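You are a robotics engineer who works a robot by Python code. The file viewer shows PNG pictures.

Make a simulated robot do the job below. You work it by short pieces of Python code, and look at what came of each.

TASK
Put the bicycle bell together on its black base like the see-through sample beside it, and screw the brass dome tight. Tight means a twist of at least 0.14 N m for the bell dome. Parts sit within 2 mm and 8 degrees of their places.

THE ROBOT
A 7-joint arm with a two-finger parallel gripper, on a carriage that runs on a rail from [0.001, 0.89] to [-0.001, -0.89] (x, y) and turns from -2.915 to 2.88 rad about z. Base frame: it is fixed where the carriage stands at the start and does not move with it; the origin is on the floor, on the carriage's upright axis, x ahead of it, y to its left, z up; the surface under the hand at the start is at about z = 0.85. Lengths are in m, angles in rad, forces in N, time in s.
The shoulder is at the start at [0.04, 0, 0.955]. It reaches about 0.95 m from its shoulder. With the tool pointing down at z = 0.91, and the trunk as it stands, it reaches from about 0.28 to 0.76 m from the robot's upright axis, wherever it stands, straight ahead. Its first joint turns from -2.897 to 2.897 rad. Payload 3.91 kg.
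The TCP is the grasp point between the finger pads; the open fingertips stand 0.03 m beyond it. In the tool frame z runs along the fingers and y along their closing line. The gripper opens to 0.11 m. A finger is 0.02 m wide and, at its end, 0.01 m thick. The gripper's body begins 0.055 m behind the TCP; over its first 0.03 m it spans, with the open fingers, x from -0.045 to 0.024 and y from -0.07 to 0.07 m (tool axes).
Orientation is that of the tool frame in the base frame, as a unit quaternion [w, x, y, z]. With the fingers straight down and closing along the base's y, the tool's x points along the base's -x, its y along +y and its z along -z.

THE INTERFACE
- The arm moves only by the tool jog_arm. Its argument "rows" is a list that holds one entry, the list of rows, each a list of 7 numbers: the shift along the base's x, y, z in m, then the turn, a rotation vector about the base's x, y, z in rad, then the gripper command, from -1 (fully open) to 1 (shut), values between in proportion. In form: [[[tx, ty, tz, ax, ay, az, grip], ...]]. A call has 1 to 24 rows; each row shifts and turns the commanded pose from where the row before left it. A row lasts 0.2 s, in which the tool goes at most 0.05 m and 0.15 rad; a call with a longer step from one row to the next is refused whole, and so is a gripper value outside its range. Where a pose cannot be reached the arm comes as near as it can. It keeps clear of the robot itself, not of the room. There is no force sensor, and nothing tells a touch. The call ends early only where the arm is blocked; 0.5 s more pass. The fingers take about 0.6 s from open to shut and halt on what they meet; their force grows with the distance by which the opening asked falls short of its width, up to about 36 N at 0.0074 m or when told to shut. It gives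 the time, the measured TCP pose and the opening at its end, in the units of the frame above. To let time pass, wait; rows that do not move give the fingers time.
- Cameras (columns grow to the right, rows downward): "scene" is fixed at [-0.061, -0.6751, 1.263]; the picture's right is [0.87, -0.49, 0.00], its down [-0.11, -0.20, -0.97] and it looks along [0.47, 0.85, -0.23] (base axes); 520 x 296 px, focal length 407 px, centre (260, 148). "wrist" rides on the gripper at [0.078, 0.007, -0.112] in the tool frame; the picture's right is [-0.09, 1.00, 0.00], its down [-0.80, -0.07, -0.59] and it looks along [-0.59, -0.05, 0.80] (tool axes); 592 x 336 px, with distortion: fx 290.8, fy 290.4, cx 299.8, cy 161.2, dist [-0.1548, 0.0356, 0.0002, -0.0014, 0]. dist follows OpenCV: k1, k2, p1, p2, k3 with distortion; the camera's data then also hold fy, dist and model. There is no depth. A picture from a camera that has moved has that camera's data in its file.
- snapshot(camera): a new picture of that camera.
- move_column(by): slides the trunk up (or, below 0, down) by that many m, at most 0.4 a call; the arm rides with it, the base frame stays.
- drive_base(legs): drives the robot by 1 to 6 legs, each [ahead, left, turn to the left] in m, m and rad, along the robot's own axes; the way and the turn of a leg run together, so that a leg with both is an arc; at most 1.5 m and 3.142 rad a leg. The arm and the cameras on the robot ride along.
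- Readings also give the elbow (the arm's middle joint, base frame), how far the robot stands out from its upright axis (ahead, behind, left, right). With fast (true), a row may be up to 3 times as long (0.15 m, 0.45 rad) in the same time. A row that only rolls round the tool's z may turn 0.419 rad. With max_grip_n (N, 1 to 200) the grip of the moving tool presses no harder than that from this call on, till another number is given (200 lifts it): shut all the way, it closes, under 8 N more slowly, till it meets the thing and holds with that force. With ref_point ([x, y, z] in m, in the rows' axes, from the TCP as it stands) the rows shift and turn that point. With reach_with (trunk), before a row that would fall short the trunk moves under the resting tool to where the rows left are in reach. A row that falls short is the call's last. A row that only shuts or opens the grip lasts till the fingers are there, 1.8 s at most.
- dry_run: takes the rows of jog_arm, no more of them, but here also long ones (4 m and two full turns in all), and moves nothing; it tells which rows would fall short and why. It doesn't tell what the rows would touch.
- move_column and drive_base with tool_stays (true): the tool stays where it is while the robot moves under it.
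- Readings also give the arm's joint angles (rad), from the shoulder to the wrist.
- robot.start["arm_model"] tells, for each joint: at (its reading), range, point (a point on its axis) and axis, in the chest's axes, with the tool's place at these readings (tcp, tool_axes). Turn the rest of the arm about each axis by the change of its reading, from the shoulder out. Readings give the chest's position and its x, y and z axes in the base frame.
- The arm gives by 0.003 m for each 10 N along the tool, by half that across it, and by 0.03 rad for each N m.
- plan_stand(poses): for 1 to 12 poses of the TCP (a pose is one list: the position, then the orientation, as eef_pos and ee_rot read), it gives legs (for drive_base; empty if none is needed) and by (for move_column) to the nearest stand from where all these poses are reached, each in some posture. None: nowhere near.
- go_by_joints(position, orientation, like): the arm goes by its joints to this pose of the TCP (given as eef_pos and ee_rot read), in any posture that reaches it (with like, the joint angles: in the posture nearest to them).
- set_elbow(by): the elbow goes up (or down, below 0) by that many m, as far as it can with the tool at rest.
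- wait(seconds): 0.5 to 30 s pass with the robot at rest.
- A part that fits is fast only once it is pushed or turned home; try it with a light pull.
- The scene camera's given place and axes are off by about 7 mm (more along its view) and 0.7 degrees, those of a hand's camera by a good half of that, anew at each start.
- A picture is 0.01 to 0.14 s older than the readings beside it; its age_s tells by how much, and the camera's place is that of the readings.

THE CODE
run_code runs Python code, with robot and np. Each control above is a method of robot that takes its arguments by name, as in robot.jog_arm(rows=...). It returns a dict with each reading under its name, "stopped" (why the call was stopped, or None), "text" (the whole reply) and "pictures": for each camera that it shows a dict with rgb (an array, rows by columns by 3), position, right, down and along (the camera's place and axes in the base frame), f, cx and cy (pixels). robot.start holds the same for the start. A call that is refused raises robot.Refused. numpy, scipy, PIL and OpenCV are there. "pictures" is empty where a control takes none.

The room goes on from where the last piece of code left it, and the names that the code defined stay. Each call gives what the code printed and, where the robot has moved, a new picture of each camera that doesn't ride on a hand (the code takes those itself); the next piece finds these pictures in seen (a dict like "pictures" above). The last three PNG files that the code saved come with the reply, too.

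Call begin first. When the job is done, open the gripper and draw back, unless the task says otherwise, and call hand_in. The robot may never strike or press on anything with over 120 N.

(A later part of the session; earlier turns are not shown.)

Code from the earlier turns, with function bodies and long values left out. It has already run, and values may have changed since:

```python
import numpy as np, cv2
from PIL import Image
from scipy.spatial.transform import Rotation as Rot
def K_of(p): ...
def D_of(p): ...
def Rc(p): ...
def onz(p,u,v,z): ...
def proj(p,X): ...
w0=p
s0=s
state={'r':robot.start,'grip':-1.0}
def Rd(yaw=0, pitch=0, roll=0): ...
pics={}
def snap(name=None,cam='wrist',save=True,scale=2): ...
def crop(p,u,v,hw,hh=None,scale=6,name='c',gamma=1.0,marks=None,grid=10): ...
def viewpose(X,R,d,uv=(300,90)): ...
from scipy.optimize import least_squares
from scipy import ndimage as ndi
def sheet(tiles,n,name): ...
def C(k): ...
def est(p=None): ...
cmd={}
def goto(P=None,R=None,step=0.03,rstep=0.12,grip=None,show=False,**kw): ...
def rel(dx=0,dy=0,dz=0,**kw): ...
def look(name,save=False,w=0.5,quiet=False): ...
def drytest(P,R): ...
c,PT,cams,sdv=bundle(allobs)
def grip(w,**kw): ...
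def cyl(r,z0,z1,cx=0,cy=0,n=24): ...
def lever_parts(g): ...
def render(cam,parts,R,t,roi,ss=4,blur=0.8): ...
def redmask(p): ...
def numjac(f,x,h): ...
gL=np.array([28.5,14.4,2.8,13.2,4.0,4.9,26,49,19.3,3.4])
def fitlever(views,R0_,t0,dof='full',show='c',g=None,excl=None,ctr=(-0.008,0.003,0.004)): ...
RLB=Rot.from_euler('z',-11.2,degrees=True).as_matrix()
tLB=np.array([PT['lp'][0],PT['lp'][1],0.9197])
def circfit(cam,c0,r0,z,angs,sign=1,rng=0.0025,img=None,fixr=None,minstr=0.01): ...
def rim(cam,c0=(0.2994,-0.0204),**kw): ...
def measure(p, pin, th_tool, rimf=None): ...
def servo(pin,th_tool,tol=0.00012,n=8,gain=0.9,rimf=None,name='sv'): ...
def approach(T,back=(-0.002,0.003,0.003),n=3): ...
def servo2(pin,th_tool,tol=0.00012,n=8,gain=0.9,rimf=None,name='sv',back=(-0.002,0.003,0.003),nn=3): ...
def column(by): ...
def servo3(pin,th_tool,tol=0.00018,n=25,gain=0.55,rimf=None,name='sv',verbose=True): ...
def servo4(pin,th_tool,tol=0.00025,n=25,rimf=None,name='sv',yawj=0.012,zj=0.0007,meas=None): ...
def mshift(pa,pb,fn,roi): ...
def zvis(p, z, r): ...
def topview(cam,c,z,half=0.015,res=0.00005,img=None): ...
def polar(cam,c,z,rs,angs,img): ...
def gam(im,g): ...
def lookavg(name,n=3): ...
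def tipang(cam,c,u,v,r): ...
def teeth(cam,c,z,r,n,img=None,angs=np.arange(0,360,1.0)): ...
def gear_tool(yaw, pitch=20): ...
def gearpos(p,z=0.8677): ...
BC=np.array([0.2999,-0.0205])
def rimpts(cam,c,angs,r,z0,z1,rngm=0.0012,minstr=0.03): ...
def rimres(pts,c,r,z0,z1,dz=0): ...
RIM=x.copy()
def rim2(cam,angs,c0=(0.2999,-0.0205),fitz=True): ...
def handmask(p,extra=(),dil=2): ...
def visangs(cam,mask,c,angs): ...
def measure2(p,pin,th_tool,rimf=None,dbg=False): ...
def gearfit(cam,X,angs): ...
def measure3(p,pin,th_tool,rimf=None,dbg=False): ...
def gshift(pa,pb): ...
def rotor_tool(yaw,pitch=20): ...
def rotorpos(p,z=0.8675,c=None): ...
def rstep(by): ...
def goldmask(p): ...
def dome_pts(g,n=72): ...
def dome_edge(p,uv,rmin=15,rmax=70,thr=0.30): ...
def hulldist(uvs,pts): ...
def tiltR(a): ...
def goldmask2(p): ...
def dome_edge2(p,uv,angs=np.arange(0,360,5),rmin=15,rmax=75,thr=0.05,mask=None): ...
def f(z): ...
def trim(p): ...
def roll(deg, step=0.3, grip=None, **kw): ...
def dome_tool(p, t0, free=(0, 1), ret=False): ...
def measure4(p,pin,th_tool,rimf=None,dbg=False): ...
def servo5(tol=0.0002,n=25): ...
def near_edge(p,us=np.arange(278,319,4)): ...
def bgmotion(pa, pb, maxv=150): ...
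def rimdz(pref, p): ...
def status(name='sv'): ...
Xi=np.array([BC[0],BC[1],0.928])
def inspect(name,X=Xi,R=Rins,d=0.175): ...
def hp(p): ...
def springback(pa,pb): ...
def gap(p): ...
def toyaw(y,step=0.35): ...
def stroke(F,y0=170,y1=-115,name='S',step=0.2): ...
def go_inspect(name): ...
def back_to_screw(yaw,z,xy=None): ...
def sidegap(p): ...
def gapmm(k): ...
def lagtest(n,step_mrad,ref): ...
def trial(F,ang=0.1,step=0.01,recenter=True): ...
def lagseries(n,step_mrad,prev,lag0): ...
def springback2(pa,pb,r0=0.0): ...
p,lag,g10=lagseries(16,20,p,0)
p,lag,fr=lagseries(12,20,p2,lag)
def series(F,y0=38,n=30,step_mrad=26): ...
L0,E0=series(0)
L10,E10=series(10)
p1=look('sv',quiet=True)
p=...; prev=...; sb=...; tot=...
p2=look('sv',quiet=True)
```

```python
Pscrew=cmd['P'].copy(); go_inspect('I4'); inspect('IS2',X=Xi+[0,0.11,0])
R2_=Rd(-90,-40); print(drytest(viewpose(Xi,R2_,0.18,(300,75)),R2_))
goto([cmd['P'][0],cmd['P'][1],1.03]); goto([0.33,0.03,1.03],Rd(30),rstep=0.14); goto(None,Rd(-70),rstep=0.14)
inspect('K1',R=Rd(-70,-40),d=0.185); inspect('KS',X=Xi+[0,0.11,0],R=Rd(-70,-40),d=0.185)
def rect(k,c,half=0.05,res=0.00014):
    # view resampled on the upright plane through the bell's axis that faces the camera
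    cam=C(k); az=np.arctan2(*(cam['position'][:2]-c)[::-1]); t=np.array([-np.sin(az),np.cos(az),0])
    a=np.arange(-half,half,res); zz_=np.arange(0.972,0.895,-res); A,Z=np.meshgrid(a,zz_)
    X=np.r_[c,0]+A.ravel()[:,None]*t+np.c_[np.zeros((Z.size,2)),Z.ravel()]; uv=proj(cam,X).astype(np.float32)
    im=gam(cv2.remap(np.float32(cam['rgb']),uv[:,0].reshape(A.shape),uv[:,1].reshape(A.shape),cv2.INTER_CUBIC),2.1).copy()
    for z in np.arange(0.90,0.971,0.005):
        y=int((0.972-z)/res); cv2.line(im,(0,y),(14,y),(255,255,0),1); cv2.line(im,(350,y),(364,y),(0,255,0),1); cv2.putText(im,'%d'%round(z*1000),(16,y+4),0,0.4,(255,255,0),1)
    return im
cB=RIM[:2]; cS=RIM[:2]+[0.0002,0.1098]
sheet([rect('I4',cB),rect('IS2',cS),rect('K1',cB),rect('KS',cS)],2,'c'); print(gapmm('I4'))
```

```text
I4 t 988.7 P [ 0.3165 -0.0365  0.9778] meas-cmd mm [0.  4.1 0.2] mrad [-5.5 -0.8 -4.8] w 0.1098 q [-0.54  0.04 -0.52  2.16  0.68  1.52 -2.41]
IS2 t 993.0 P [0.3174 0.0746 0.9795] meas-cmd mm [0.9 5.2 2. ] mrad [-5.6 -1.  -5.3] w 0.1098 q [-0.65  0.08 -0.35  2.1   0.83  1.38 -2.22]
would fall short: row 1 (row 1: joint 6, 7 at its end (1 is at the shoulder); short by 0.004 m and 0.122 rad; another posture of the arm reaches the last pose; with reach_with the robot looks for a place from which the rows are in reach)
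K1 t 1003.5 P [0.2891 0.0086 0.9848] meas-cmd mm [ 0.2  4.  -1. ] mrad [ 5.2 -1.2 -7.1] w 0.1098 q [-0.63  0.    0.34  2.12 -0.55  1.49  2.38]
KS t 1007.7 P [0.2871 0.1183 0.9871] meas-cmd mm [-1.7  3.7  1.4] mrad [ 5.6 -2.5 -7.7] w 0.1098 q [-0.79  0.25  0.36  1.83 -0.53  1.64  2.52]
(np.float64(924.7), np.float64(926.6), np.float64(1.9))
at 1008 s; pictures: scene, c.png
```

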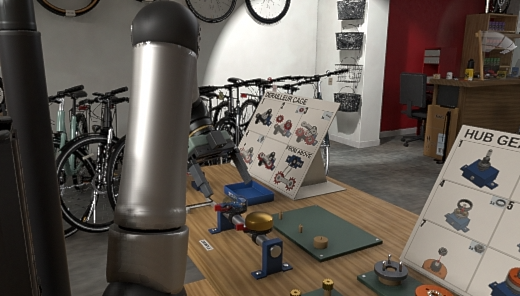

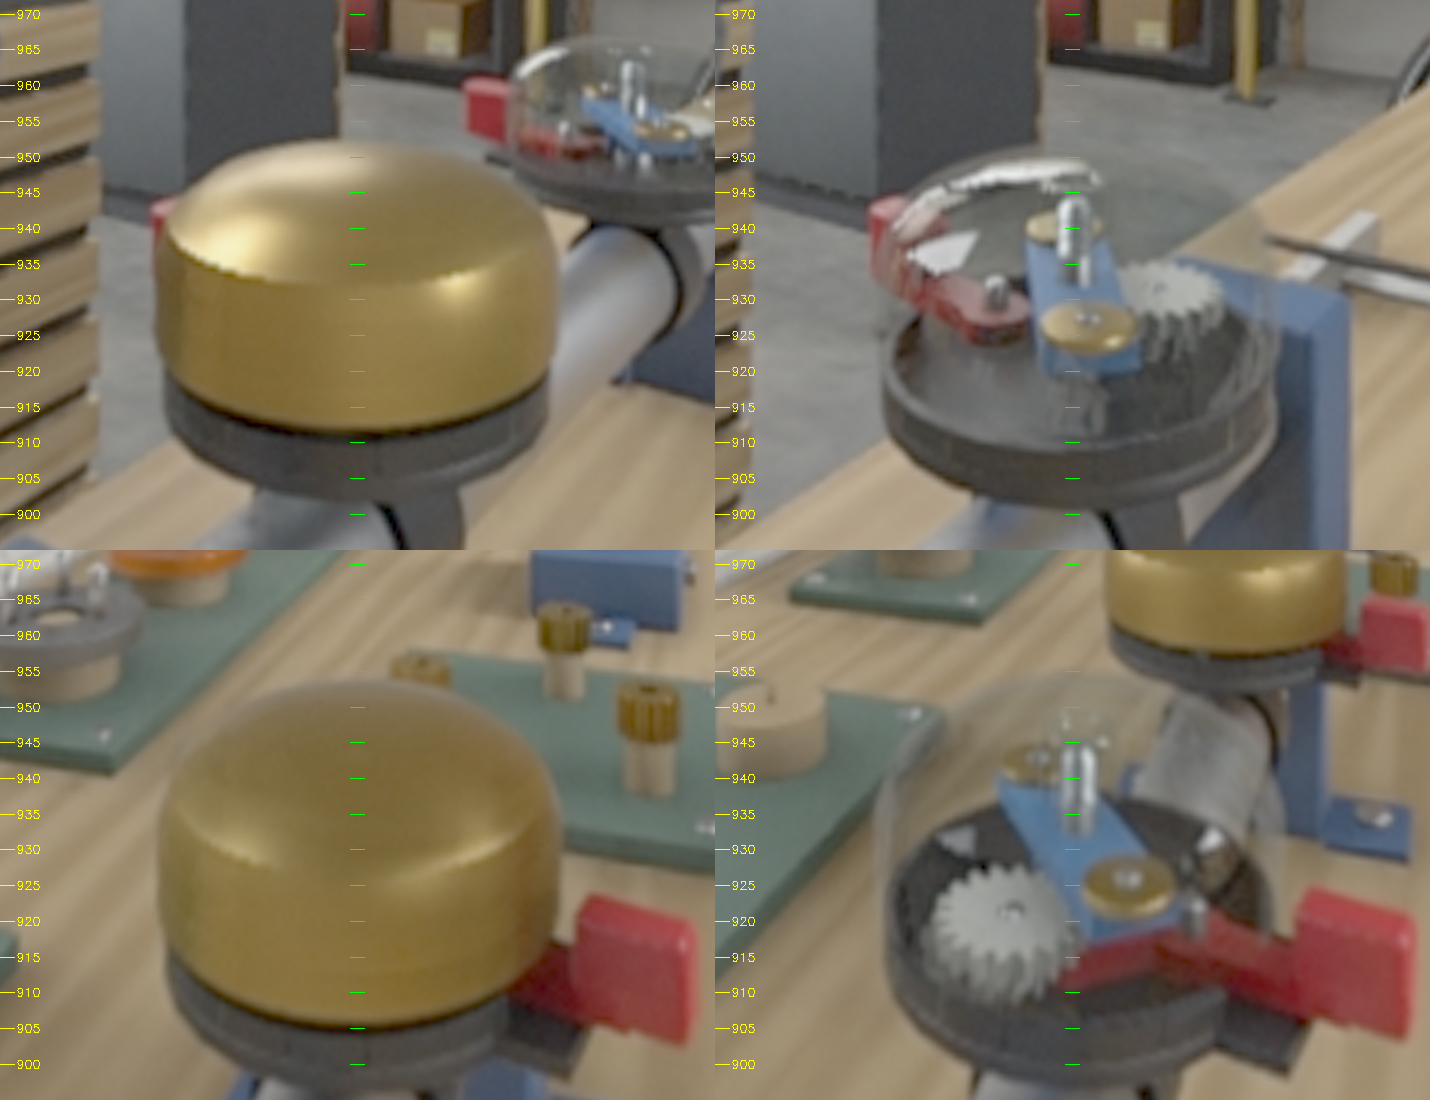

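```python
goto([cmd['P'][0],cmd['P'][1],1.03]); goto([0.32,0.02,1.03],Rd(20),rstep=0.14); state['yaw']=20; grip(0.068)
xy=Pscrew[:2]+[-0.0005,-0.0003]
goto([xy[0],xy[1],1.0]); goto([xy[0],xy[1],0.98],step=0.012); goto([xy[0],xy[1],0.9665],step=0.006); toyaw(14,0.05); column(-0.006)
p=look('T3'); 
def windup(n,ref,step=4):
    r0=0; out=[]
    for i in range(n):
        toyaw(state['yaw']-np.degrees(step/1000)); p=look('sv',quiet=True); sb=springback2(ref,p,r0); r0=sb[0]
        print('cmd %d turned %.1f lag %.1f xy'%((i+1)*step,-sb[0],(i+1)*step+sb[0]),sb[1:3],'q7',p['q'][6],'q1-q3 %.3f'%(p['q'][0]-p['q'][2]),p['w'])
    return p,r0
p,r0=windup(5,p)
grip(0.06); grip(0.0,max_grip_n=10); p1=look('sv',quiet=True); print('closing',springback2(p,p1))
p,r0=windup(10,p1)
grip(0.066); p2=look('sv',quiet=True); print('release',springback2(p,p2),p2['q'][6])
```

```text
T3 t 1020.0 P [ 0.3005 -0.0193  0.9603] meas-cmd mm [ 0.9  4.9 -0.2] mrad [-4.1  6.2 -5.4] w 0.0678 q [-0.55 -0.19 -0.02  2.23 -0.01  1.11  0.29]
cmd 4 turned -0.0 lag 4.0 xy [-0.01  0.01] q7 0.291 q1-q3 -0.524 0.0678
cmd 8 turned 8.1 lag -0.1 xy [-0.99  0.59] q7 0.304 q1-q3 -0.525 0.0678
cmd 12 turned 8.1 lag 3.9 xy [-0.96  0.59] q7 0.304 q1-q3 -0.525 0.0678
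cmd 16 turned 17.1 lag -1.1 xy [-0.04  0.05] q7 0.309 q1-q3 -0.523 0.0678
cmd 20 turned 17.1 lag 2.9 xy [-0.54 -0.83] q7 0.307 q1-q3 -0.522 0.0678
closing [ 0.1   0.02 -0.04 -0.02 -0.11 -0.12]
cmd 4 turned 5.8 lag -1.8 xy [-0.07 -0.01] q7 0.314 q1-q3 -0.522 0.0555
cmd 8 turned 5.8 lag 2.2 xy [-0.07 -0.01] q7 0.314 q1-q3 -0.522 0.0555
cmd 12 turned 11.5 lag 0.5 xy [0.03 0.04] q7 0.319 q1-q3 -0.520 0.0556
cmd 16 turned 11.8 lag 4.2 xy [0.03 0.04] q7 0.319 q1-q3 -0.522 0.0556
cmd 20 turned 21.1 lag -1.1 xy [0.23 0.07] q7 0.326 q1-q3 -0.520 0.0554
cmd 24 turned 21.1 lag 2.9 xy [0.23 0.07] q7 0.326 q1-q3 -0.520 0.0554
cmd 28 turned 26.0 lag 2.0 xy [0.33 0.05] q7 0.332 q1-q3 -0.520 0.0556
cmd 32 turned 26.1 lag 5.9 xy [0.33 0.05] q7 0.332 q1-q3 -0.520 0.0556
cmd 36 turned 34.8 lag 1.2 xy [0.55 0.1 ] q7 0.342 q1-q3 -0.520 0.0556
cmd 40 turned 40.7 lag -0.7 xy [0.54 0.15] q7 0.351 q1-q3 -0.523 0.0556
release [ 0.52 -0.44  1.45  0.07  0.65  0.6 ] 0.354
at 1037 s; pictures: scene
```

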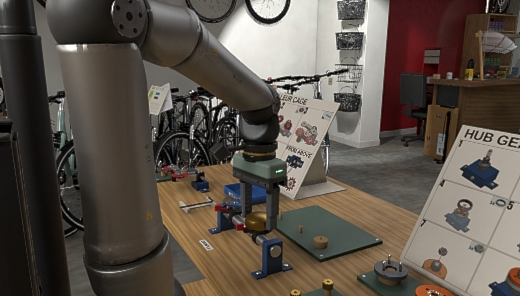

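```python
rel(0.0003,-0.0009,0); p=look('sv',quiet=True)
p,r0=windup(4,p)
grip(0.06); grip(0.0,max_grip_n=18); p1=look('sv',quiet=True); print('closing',springback2(p,p1))
p,r0=windup(14,p1)
grip(0.066); p2=look('sv',quiet=True); print('release',springback2(p,p2),p2['q'][6],state['yaw'])
```

```text
cmd 4 turned 7.8 lag -3.8 xy [-0.99  0.61] q7 0.361 q1-q3 -0.524 0.0654
cmd 8 turned 8.2 lag -0.2 xy [0.04 0.13] q7 0.358 q1-q3 -0.522 0.0654
cmd 12 turned 8.3 lag 3.7 xy [-0.09  0.06] q7 0.358 q1-q3 -0.522 0.0654
cmd 16 turned 16.8 lag -0.8 xy [-0.14  0.08] q7 0.367 q1-q3 -0.522 0.0654
closing [ 0.06  0.01 -0.14 -0.01 -0.21 -0.03]
cmd 4 turned 0.0 lag 4.0 xy [0.   0.01] q7 0.367 q1-q3 -0.522 0.0552
cmd 8 turned 1.4 lag 6.6 xy [0.   0.02] q7 0.368 q1-q3 -0.522 0.0552
cmd 12 turned 1.5 lag 10.5 xy [0.   0.01] q7 0.368 q1-q3 -0.522 0.0552
cmd 16 turned 11.8 lag 4.2 xy [-0.05  0.02] q7 0.379 q1-q3 -0.522 0.0554
cmd 20 turned 11.8 lag 8.2 xy [-0.05  0.02] q7 0.379 q1-q3 -0.522 0.0554
cmd 24 turned 11.9 lag 12.1 xy [-0.04  0.02] q7 0.379 q1-q3 -0.522 0.0554
cmd 28 turned 22.0 lag 6.0 xy [-0.09  0.01] q7 0.387 q1-q3 -0.520 0.0556
cmd 32 turned 22.1 lag 9.9 xy [-0.09  0.02] q7 0.389 q1-q3 -0.520 0.0556
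cmd 36 turned 32.7 lag 3.3 xy [-0.38 -0.  ] q7 0.396 q1-q3 -0.521 0.0556
cmd 40 turned 35.2 lag 4.8 xy [-0.43  0.01] q7 0.4 q1-q3 -0.521 0.0556
cmd 44 turned 35.3 lag 8.7 xy [-0.43  0.04] q7 0.4 q1-q3 -0.521 0.0556
cmd 48 turned 37.2 lag 10.8 xy [-0.45  0.02] q7 0.401 q1-q3 -0.521 0.0556
cmd 52 turned 48.8 lag 3.2 xy [-0.52  0.03] q7 0.414 q1-q3 -0.520 0.0556
cmd 56 turned 48.7 lag 7.3 xy [-0.52  0.02] q7 0.414 q1-q3 -0.520 0.0556
release [-8.45  0.03  0.02 -0.44  0.18  0.51] 0.421 6.436957104273123
at 1057 s; pictures: scene
```

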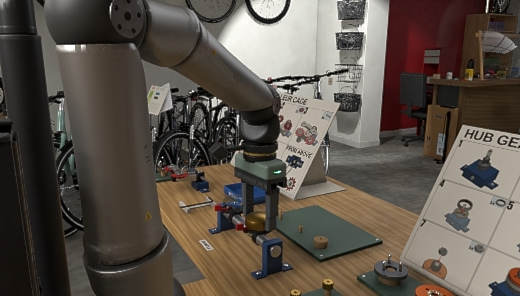

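```python
grip(0.06); grip(0.0,max_grip_n=20)
Y=[];W=[];L=[]
for i in range(36):
    toyaw(state['yaw']-np.degrees(0.0235),0.012); p=look('sv',quiet=True); P,R=est(p)
    Y.append(state['yaw']); W.append(p['w']*1000); L.append(Rot.from_matrix(R@cmd['R'].T).as_rotvec()[2]*1000)
print(np.round(Y,1).tolist()); print(np.round(W,1).tolist()); print(np.round(L).astype(int).tolist(),np.mean(L))
F_=(np.array(W)-np.mean(W))@np.exp(1j*16*np.radians(Y)); print('facet peak at yaw',np.degrees(np.angle(F_))/16%22.5,'amp',2*abs(F_)/len(W))
grip(0.066); p2=look('sv',quiet=True); print('release',springback2(p,p2))
L0=[]
for i in range(12):
    toyaw(state['yaw']-np.degrees(0.0235),0.012); p=look('sv',quiet=True); P,R=est(p); L0.append(Rot.from_matrix(R@cmd['R'].T).as_rotvec()[2]*1000)
print('free',np.round(L0).astype(int).tolist(),np.mean(L0),state['yaw'])
```

```text
[5.1, 3.7, 2.4, 1.1, -0.3, -1.6, -3.0, -4.3, -5.7, -7.0, -8.4, -9.7, -11.1, -12.4, -13.8, -15.1, -16.5, -17.8, -19.1, -20.5, -21.8, -23.2, -24.5, -25.9, -27.2, -28.6, -29.9, -31.3, -32.6, -34.0, -35.3, -36.6, -38.0, -39.3, -40.7, -42.0]
[55.6, 55.6, 54.8, 55.0, 54.5, 54.6, 54.4, 54.7, 54.7, 54.7, 54.7, 55.0, 54.8, 55.1, 55.3, 55.3, 55.3, 55.3, 55.3, 55.1, 55.1, 54.8, 54.6, 54.2, 54.5, 54.6, 54.7, 55.0, 54.9, 55.0, 55.3, 55.3, 55.3, 55.3, 55.3, 55.2]
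[4, -1, -5, -6, 0, -7, 2, 4, 11, 10, 9, 6, 5, 9, 9, 1, 4, 4, 7, 0, -1, -3, -3, 2, 6, 15, 8, 6, 11, 7, 6, 8, 10, 9, 2, 6] 4.279545184952913
facet peak at yaw 6.467965913640213 amp 0.4353107595380192
release [-9.34 -0.02  0.09 -0.   -0.31 -0.6 ]
free [-5, 1, 1, -1, -3, -3, 2, 2, 1, 3, 1, 1] -0.05420748274023287 -58.19268218648378
at 1114 s; pictures: scene
```

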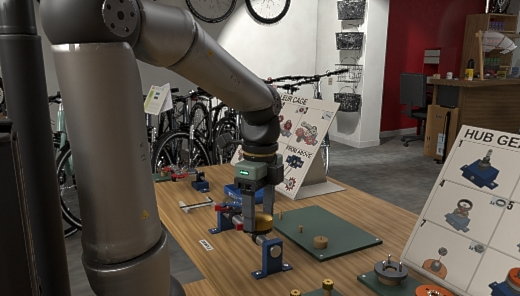

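```python
rel(dz=0.05,step=0.015); grip(0.11); toyaw(0)
goto([0.30,0.035,1.02],Rd(0)); p=look('Z0')
Rl,tl=fitlever([C('Z0')],RLB,tLB,dof='plane',show=None,excl=lambda c:(np.mgrid[:336,:592][0]<proj(c,[0.2705,-0.0145,0.925])[0][1]).astype(float))
crop(p,295,75,130,65,name='c1',scale=5,gamma=1.8,grid=0)
goto([0.33,0.0,1.03],Rd(60),rstep=0.14); goto(None,Rd(125),rstep=0.14); inspect('I5'); print('gap',gapmm('I5'))
goto([cmd['P'][0],cmd['P'][1],1.05]); goto([0.42,-0.06,1.12],Rd(60),rstep=0.14); goto([0.459,-0.13,1.19],Rd(0),rstep=0.14); p=look('Z1')
Image.fromarray(np.vstack([cv2.resize(w0['rgb'][:215],None,fx=2,fy=2,interpolation=cv2.INTER_CUBIC),cv2.resize(p['rgb'][:215],None,fx=2,fy=2,interpolation=cv2.INTER_CUBIC)])).save('c2.png')
sc=snap(cam='scene'); Image.fromarray(np.vstack([cv2.resize(s0['rgb'][140:,120:],None,fx=3,fy=3,interpolation=cv2.INTER_CUBIC),cv2.resize(sc['rgb'][140:,120:],None,fx=3,fy=3,interpolation=cv2.INTER_CUBIC)])).save('c3.png')
```

```text
Z0 t 1118.5 P [0.2984 0.0392 1.0183] meas-cmd mm [-1.6  4.2 -1.7] mrad [-3.9  5.1 -3.3] w 0.1102 q [-0.54 -0.15  0.12  2.02  0.02  1.27  0.66]
lever t [283.  -16.9 919.7] d [ 0.988 -0.153  0.   ] yaw -8.8 u [0. 0. 1.] cost 15.2
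I5 t 1126.9 P [ 0.3156 -0.0362  0.9779] meas-cmd mm [-1.   4.4  0.4] mrad [-0.1 -5.9 -7. ] w 0.1102 q [-0.54  0.02 -0.53  2.16  0.68  1.52 -2.4 ]
gap (np.float64(924.3), np.float64(926.2), np.float64(1.9))
Z1 t 1133.4 P [ 0.4582 -0.1232  1.191 ] meas-cmd mm [-0.8  6.8  1. ] mrad [-0.1  2.6  1.7] w 0.1102 q [-0.42  0.11 -0.36  1.27  0.04  1.78  0.07]
at 1133 s; pictures: scene, c1.png, c2.png, c3.png
```

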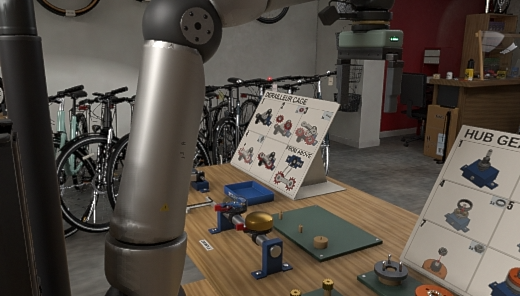

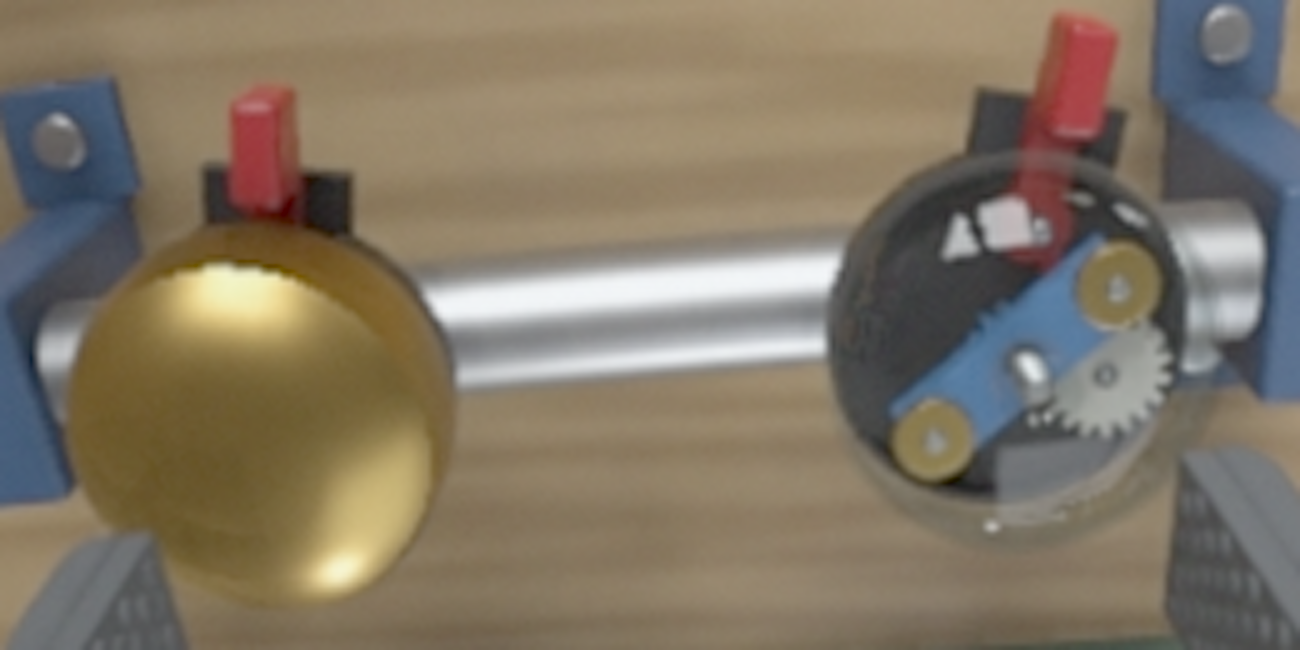

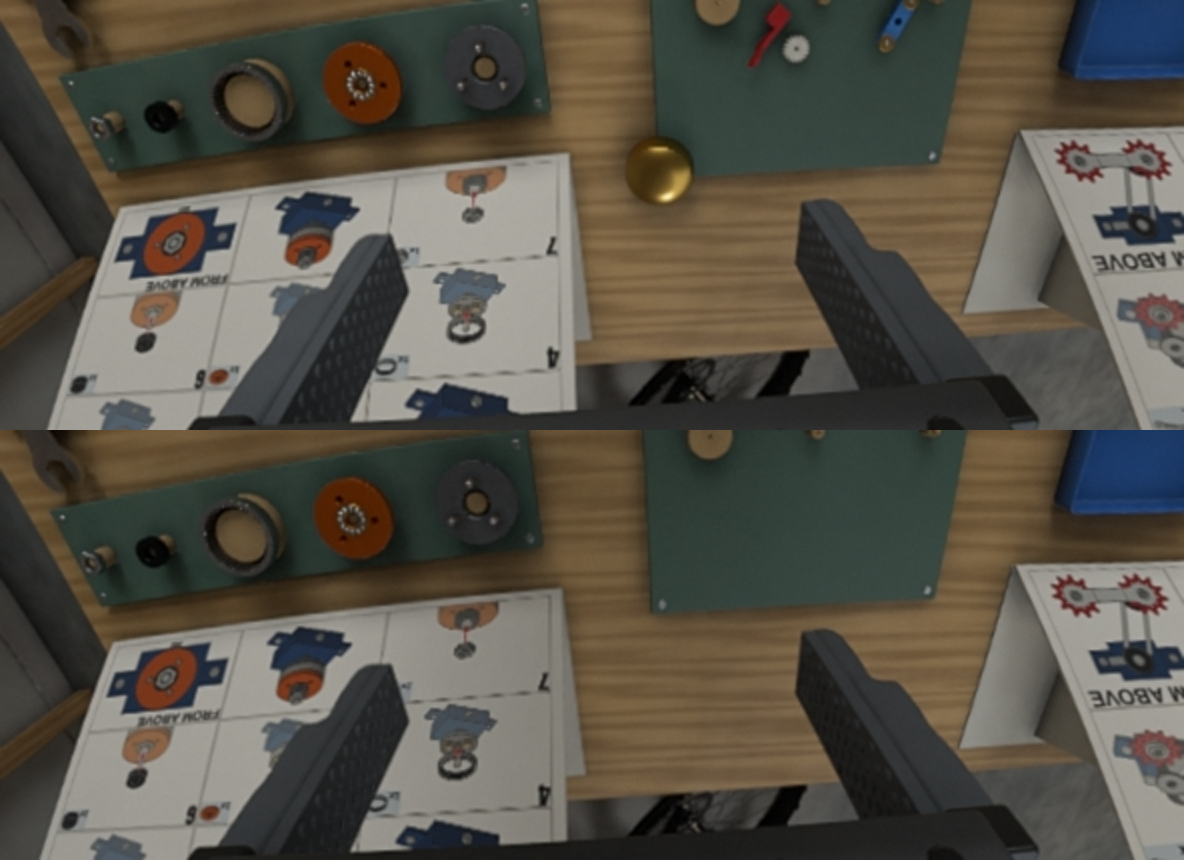

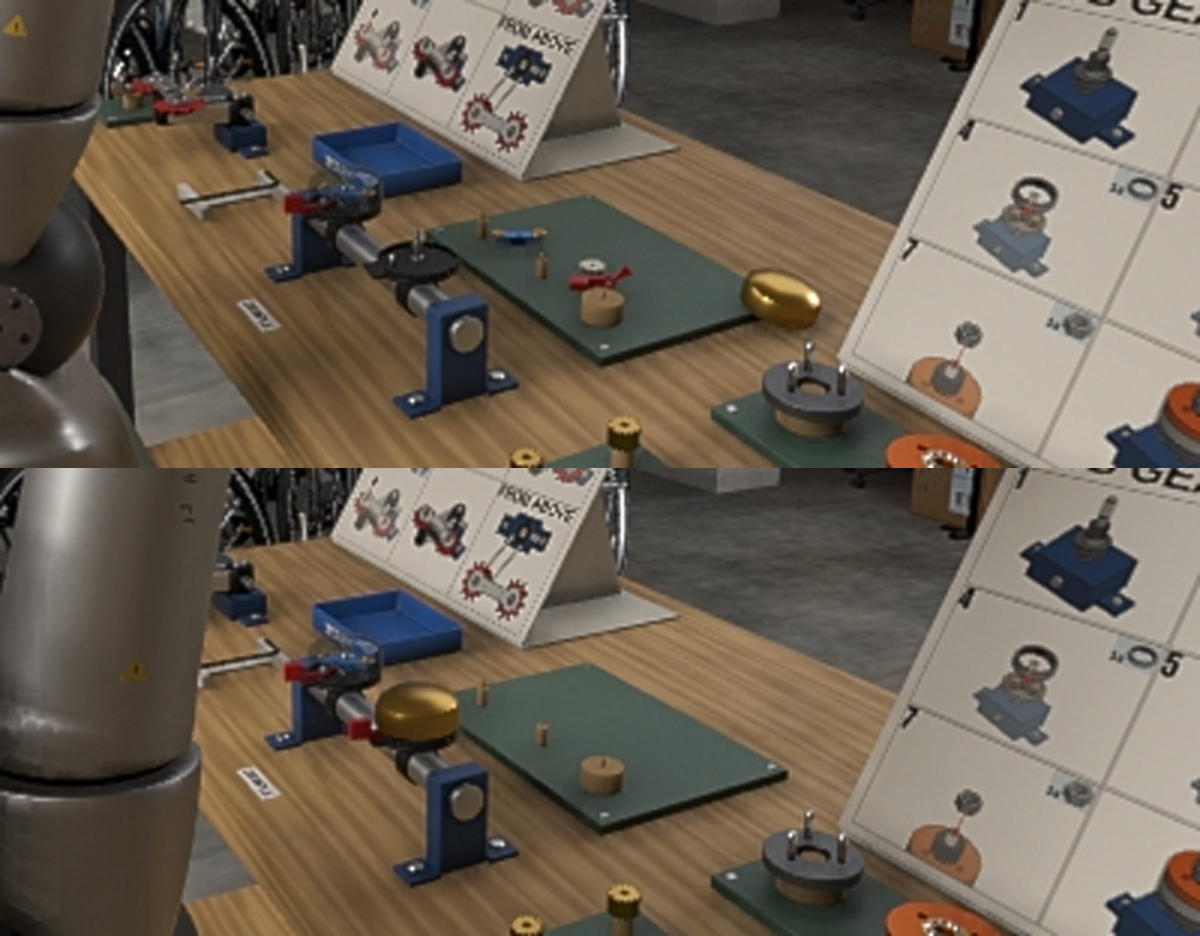

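```python
cam=C('Z0')
def px(x,y): return (165+x/5-0.5,10+y/5-0.5)
for nm,pad,ton in [('ours',[(232,100),(281,102),(232,203),(280,207)],[(204,165),(353,175)]),('sample',[(1070,22),(1116,28),(1052,133),(1099,139)],[(978,89),(1126,111)])]:
    A=np.mean([onz(cam,*px(*q),0.933) for q in pad],0); T=np.array([onz(cam,*px(*q),0.9197) for q in ton]); t=T[1]-T[0]; t/=np.linalg.norm(t)
    off=(A-T.mean(0))[:2]@t[:2]; print(nm,'block off tongue centre %.2f mm = %.1f deg'%(off*1000,np.degrees(off/0.0215)))
# same lever before the dome went on, against now, each relative to the tongue
tiles=[]
for k in ('R7','W2','Z0','S4d','T3'):
    tiles.append(gam(topview(C(k),[0.266,-0.0137],0.933,0.018,0.0001,img=np.float32(pics[k]['rgb'])),1.8))
sheet(tiles[:3],3,'c')
def padyaw(k,tl):
    cam=C(k); parts=lever_parts(gL+np.array([.3,-.3,.15,.4,.4,.2,0,0,0,.25]))[:1]; m=ndi.gaussian_filter(redmask(cam),0.5); best=[]
    uv=proj(cam,parts[0]@RLB.T+tl); lo=np.maximum(uv.min(0)-6,0).astype(int); hi=(uv.max(0)+6).astype(int); roi=(lo[0],lo[1],hi[0],hi[1])
    ys=np.arange(-16,-6,0.25)
    for a in ys:
        R=Rot.from_euler('z',a,degrees=True).as_matrix(); best.append(((render(cam,lever_parts(gL+np.array([.3,-.3,.15,.4,.4,.2,0,0,0,.25]))[:2],R,tl,roi)-m[lo[1]:hi[1],lo[0]:hi[0]])**2).sum())
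    return ys[np.argmin(best)]
print('ours',padyaw('Z0',np.r_[PT['lp'][:2],0.9197]),'sample',padyaw('Z0',np.r_[PT['slp'][:2],0.9197]))
```

```text
ours block off tongue centre 0.38 mm = 1.0 deg
sample block off tongue centre 0.09 mm = 0.2 deg
ours -9.0 sample -11.25
at 1133 s; pictures: c.png
```

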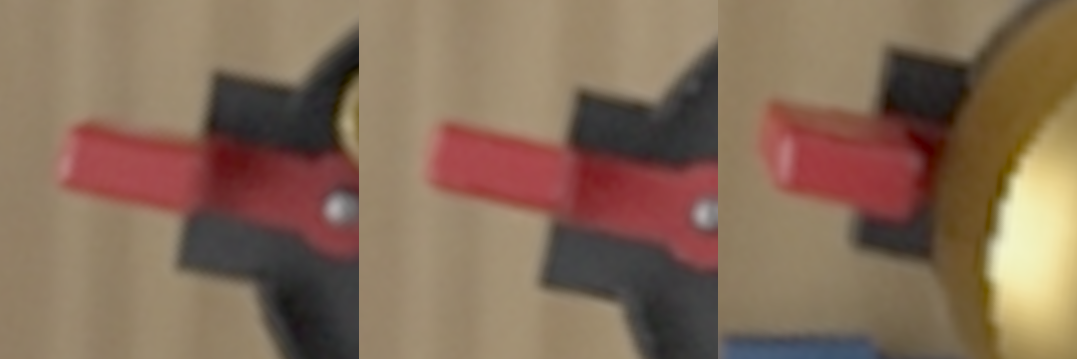

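Request:
hand_in()

```text
Handed in.
```

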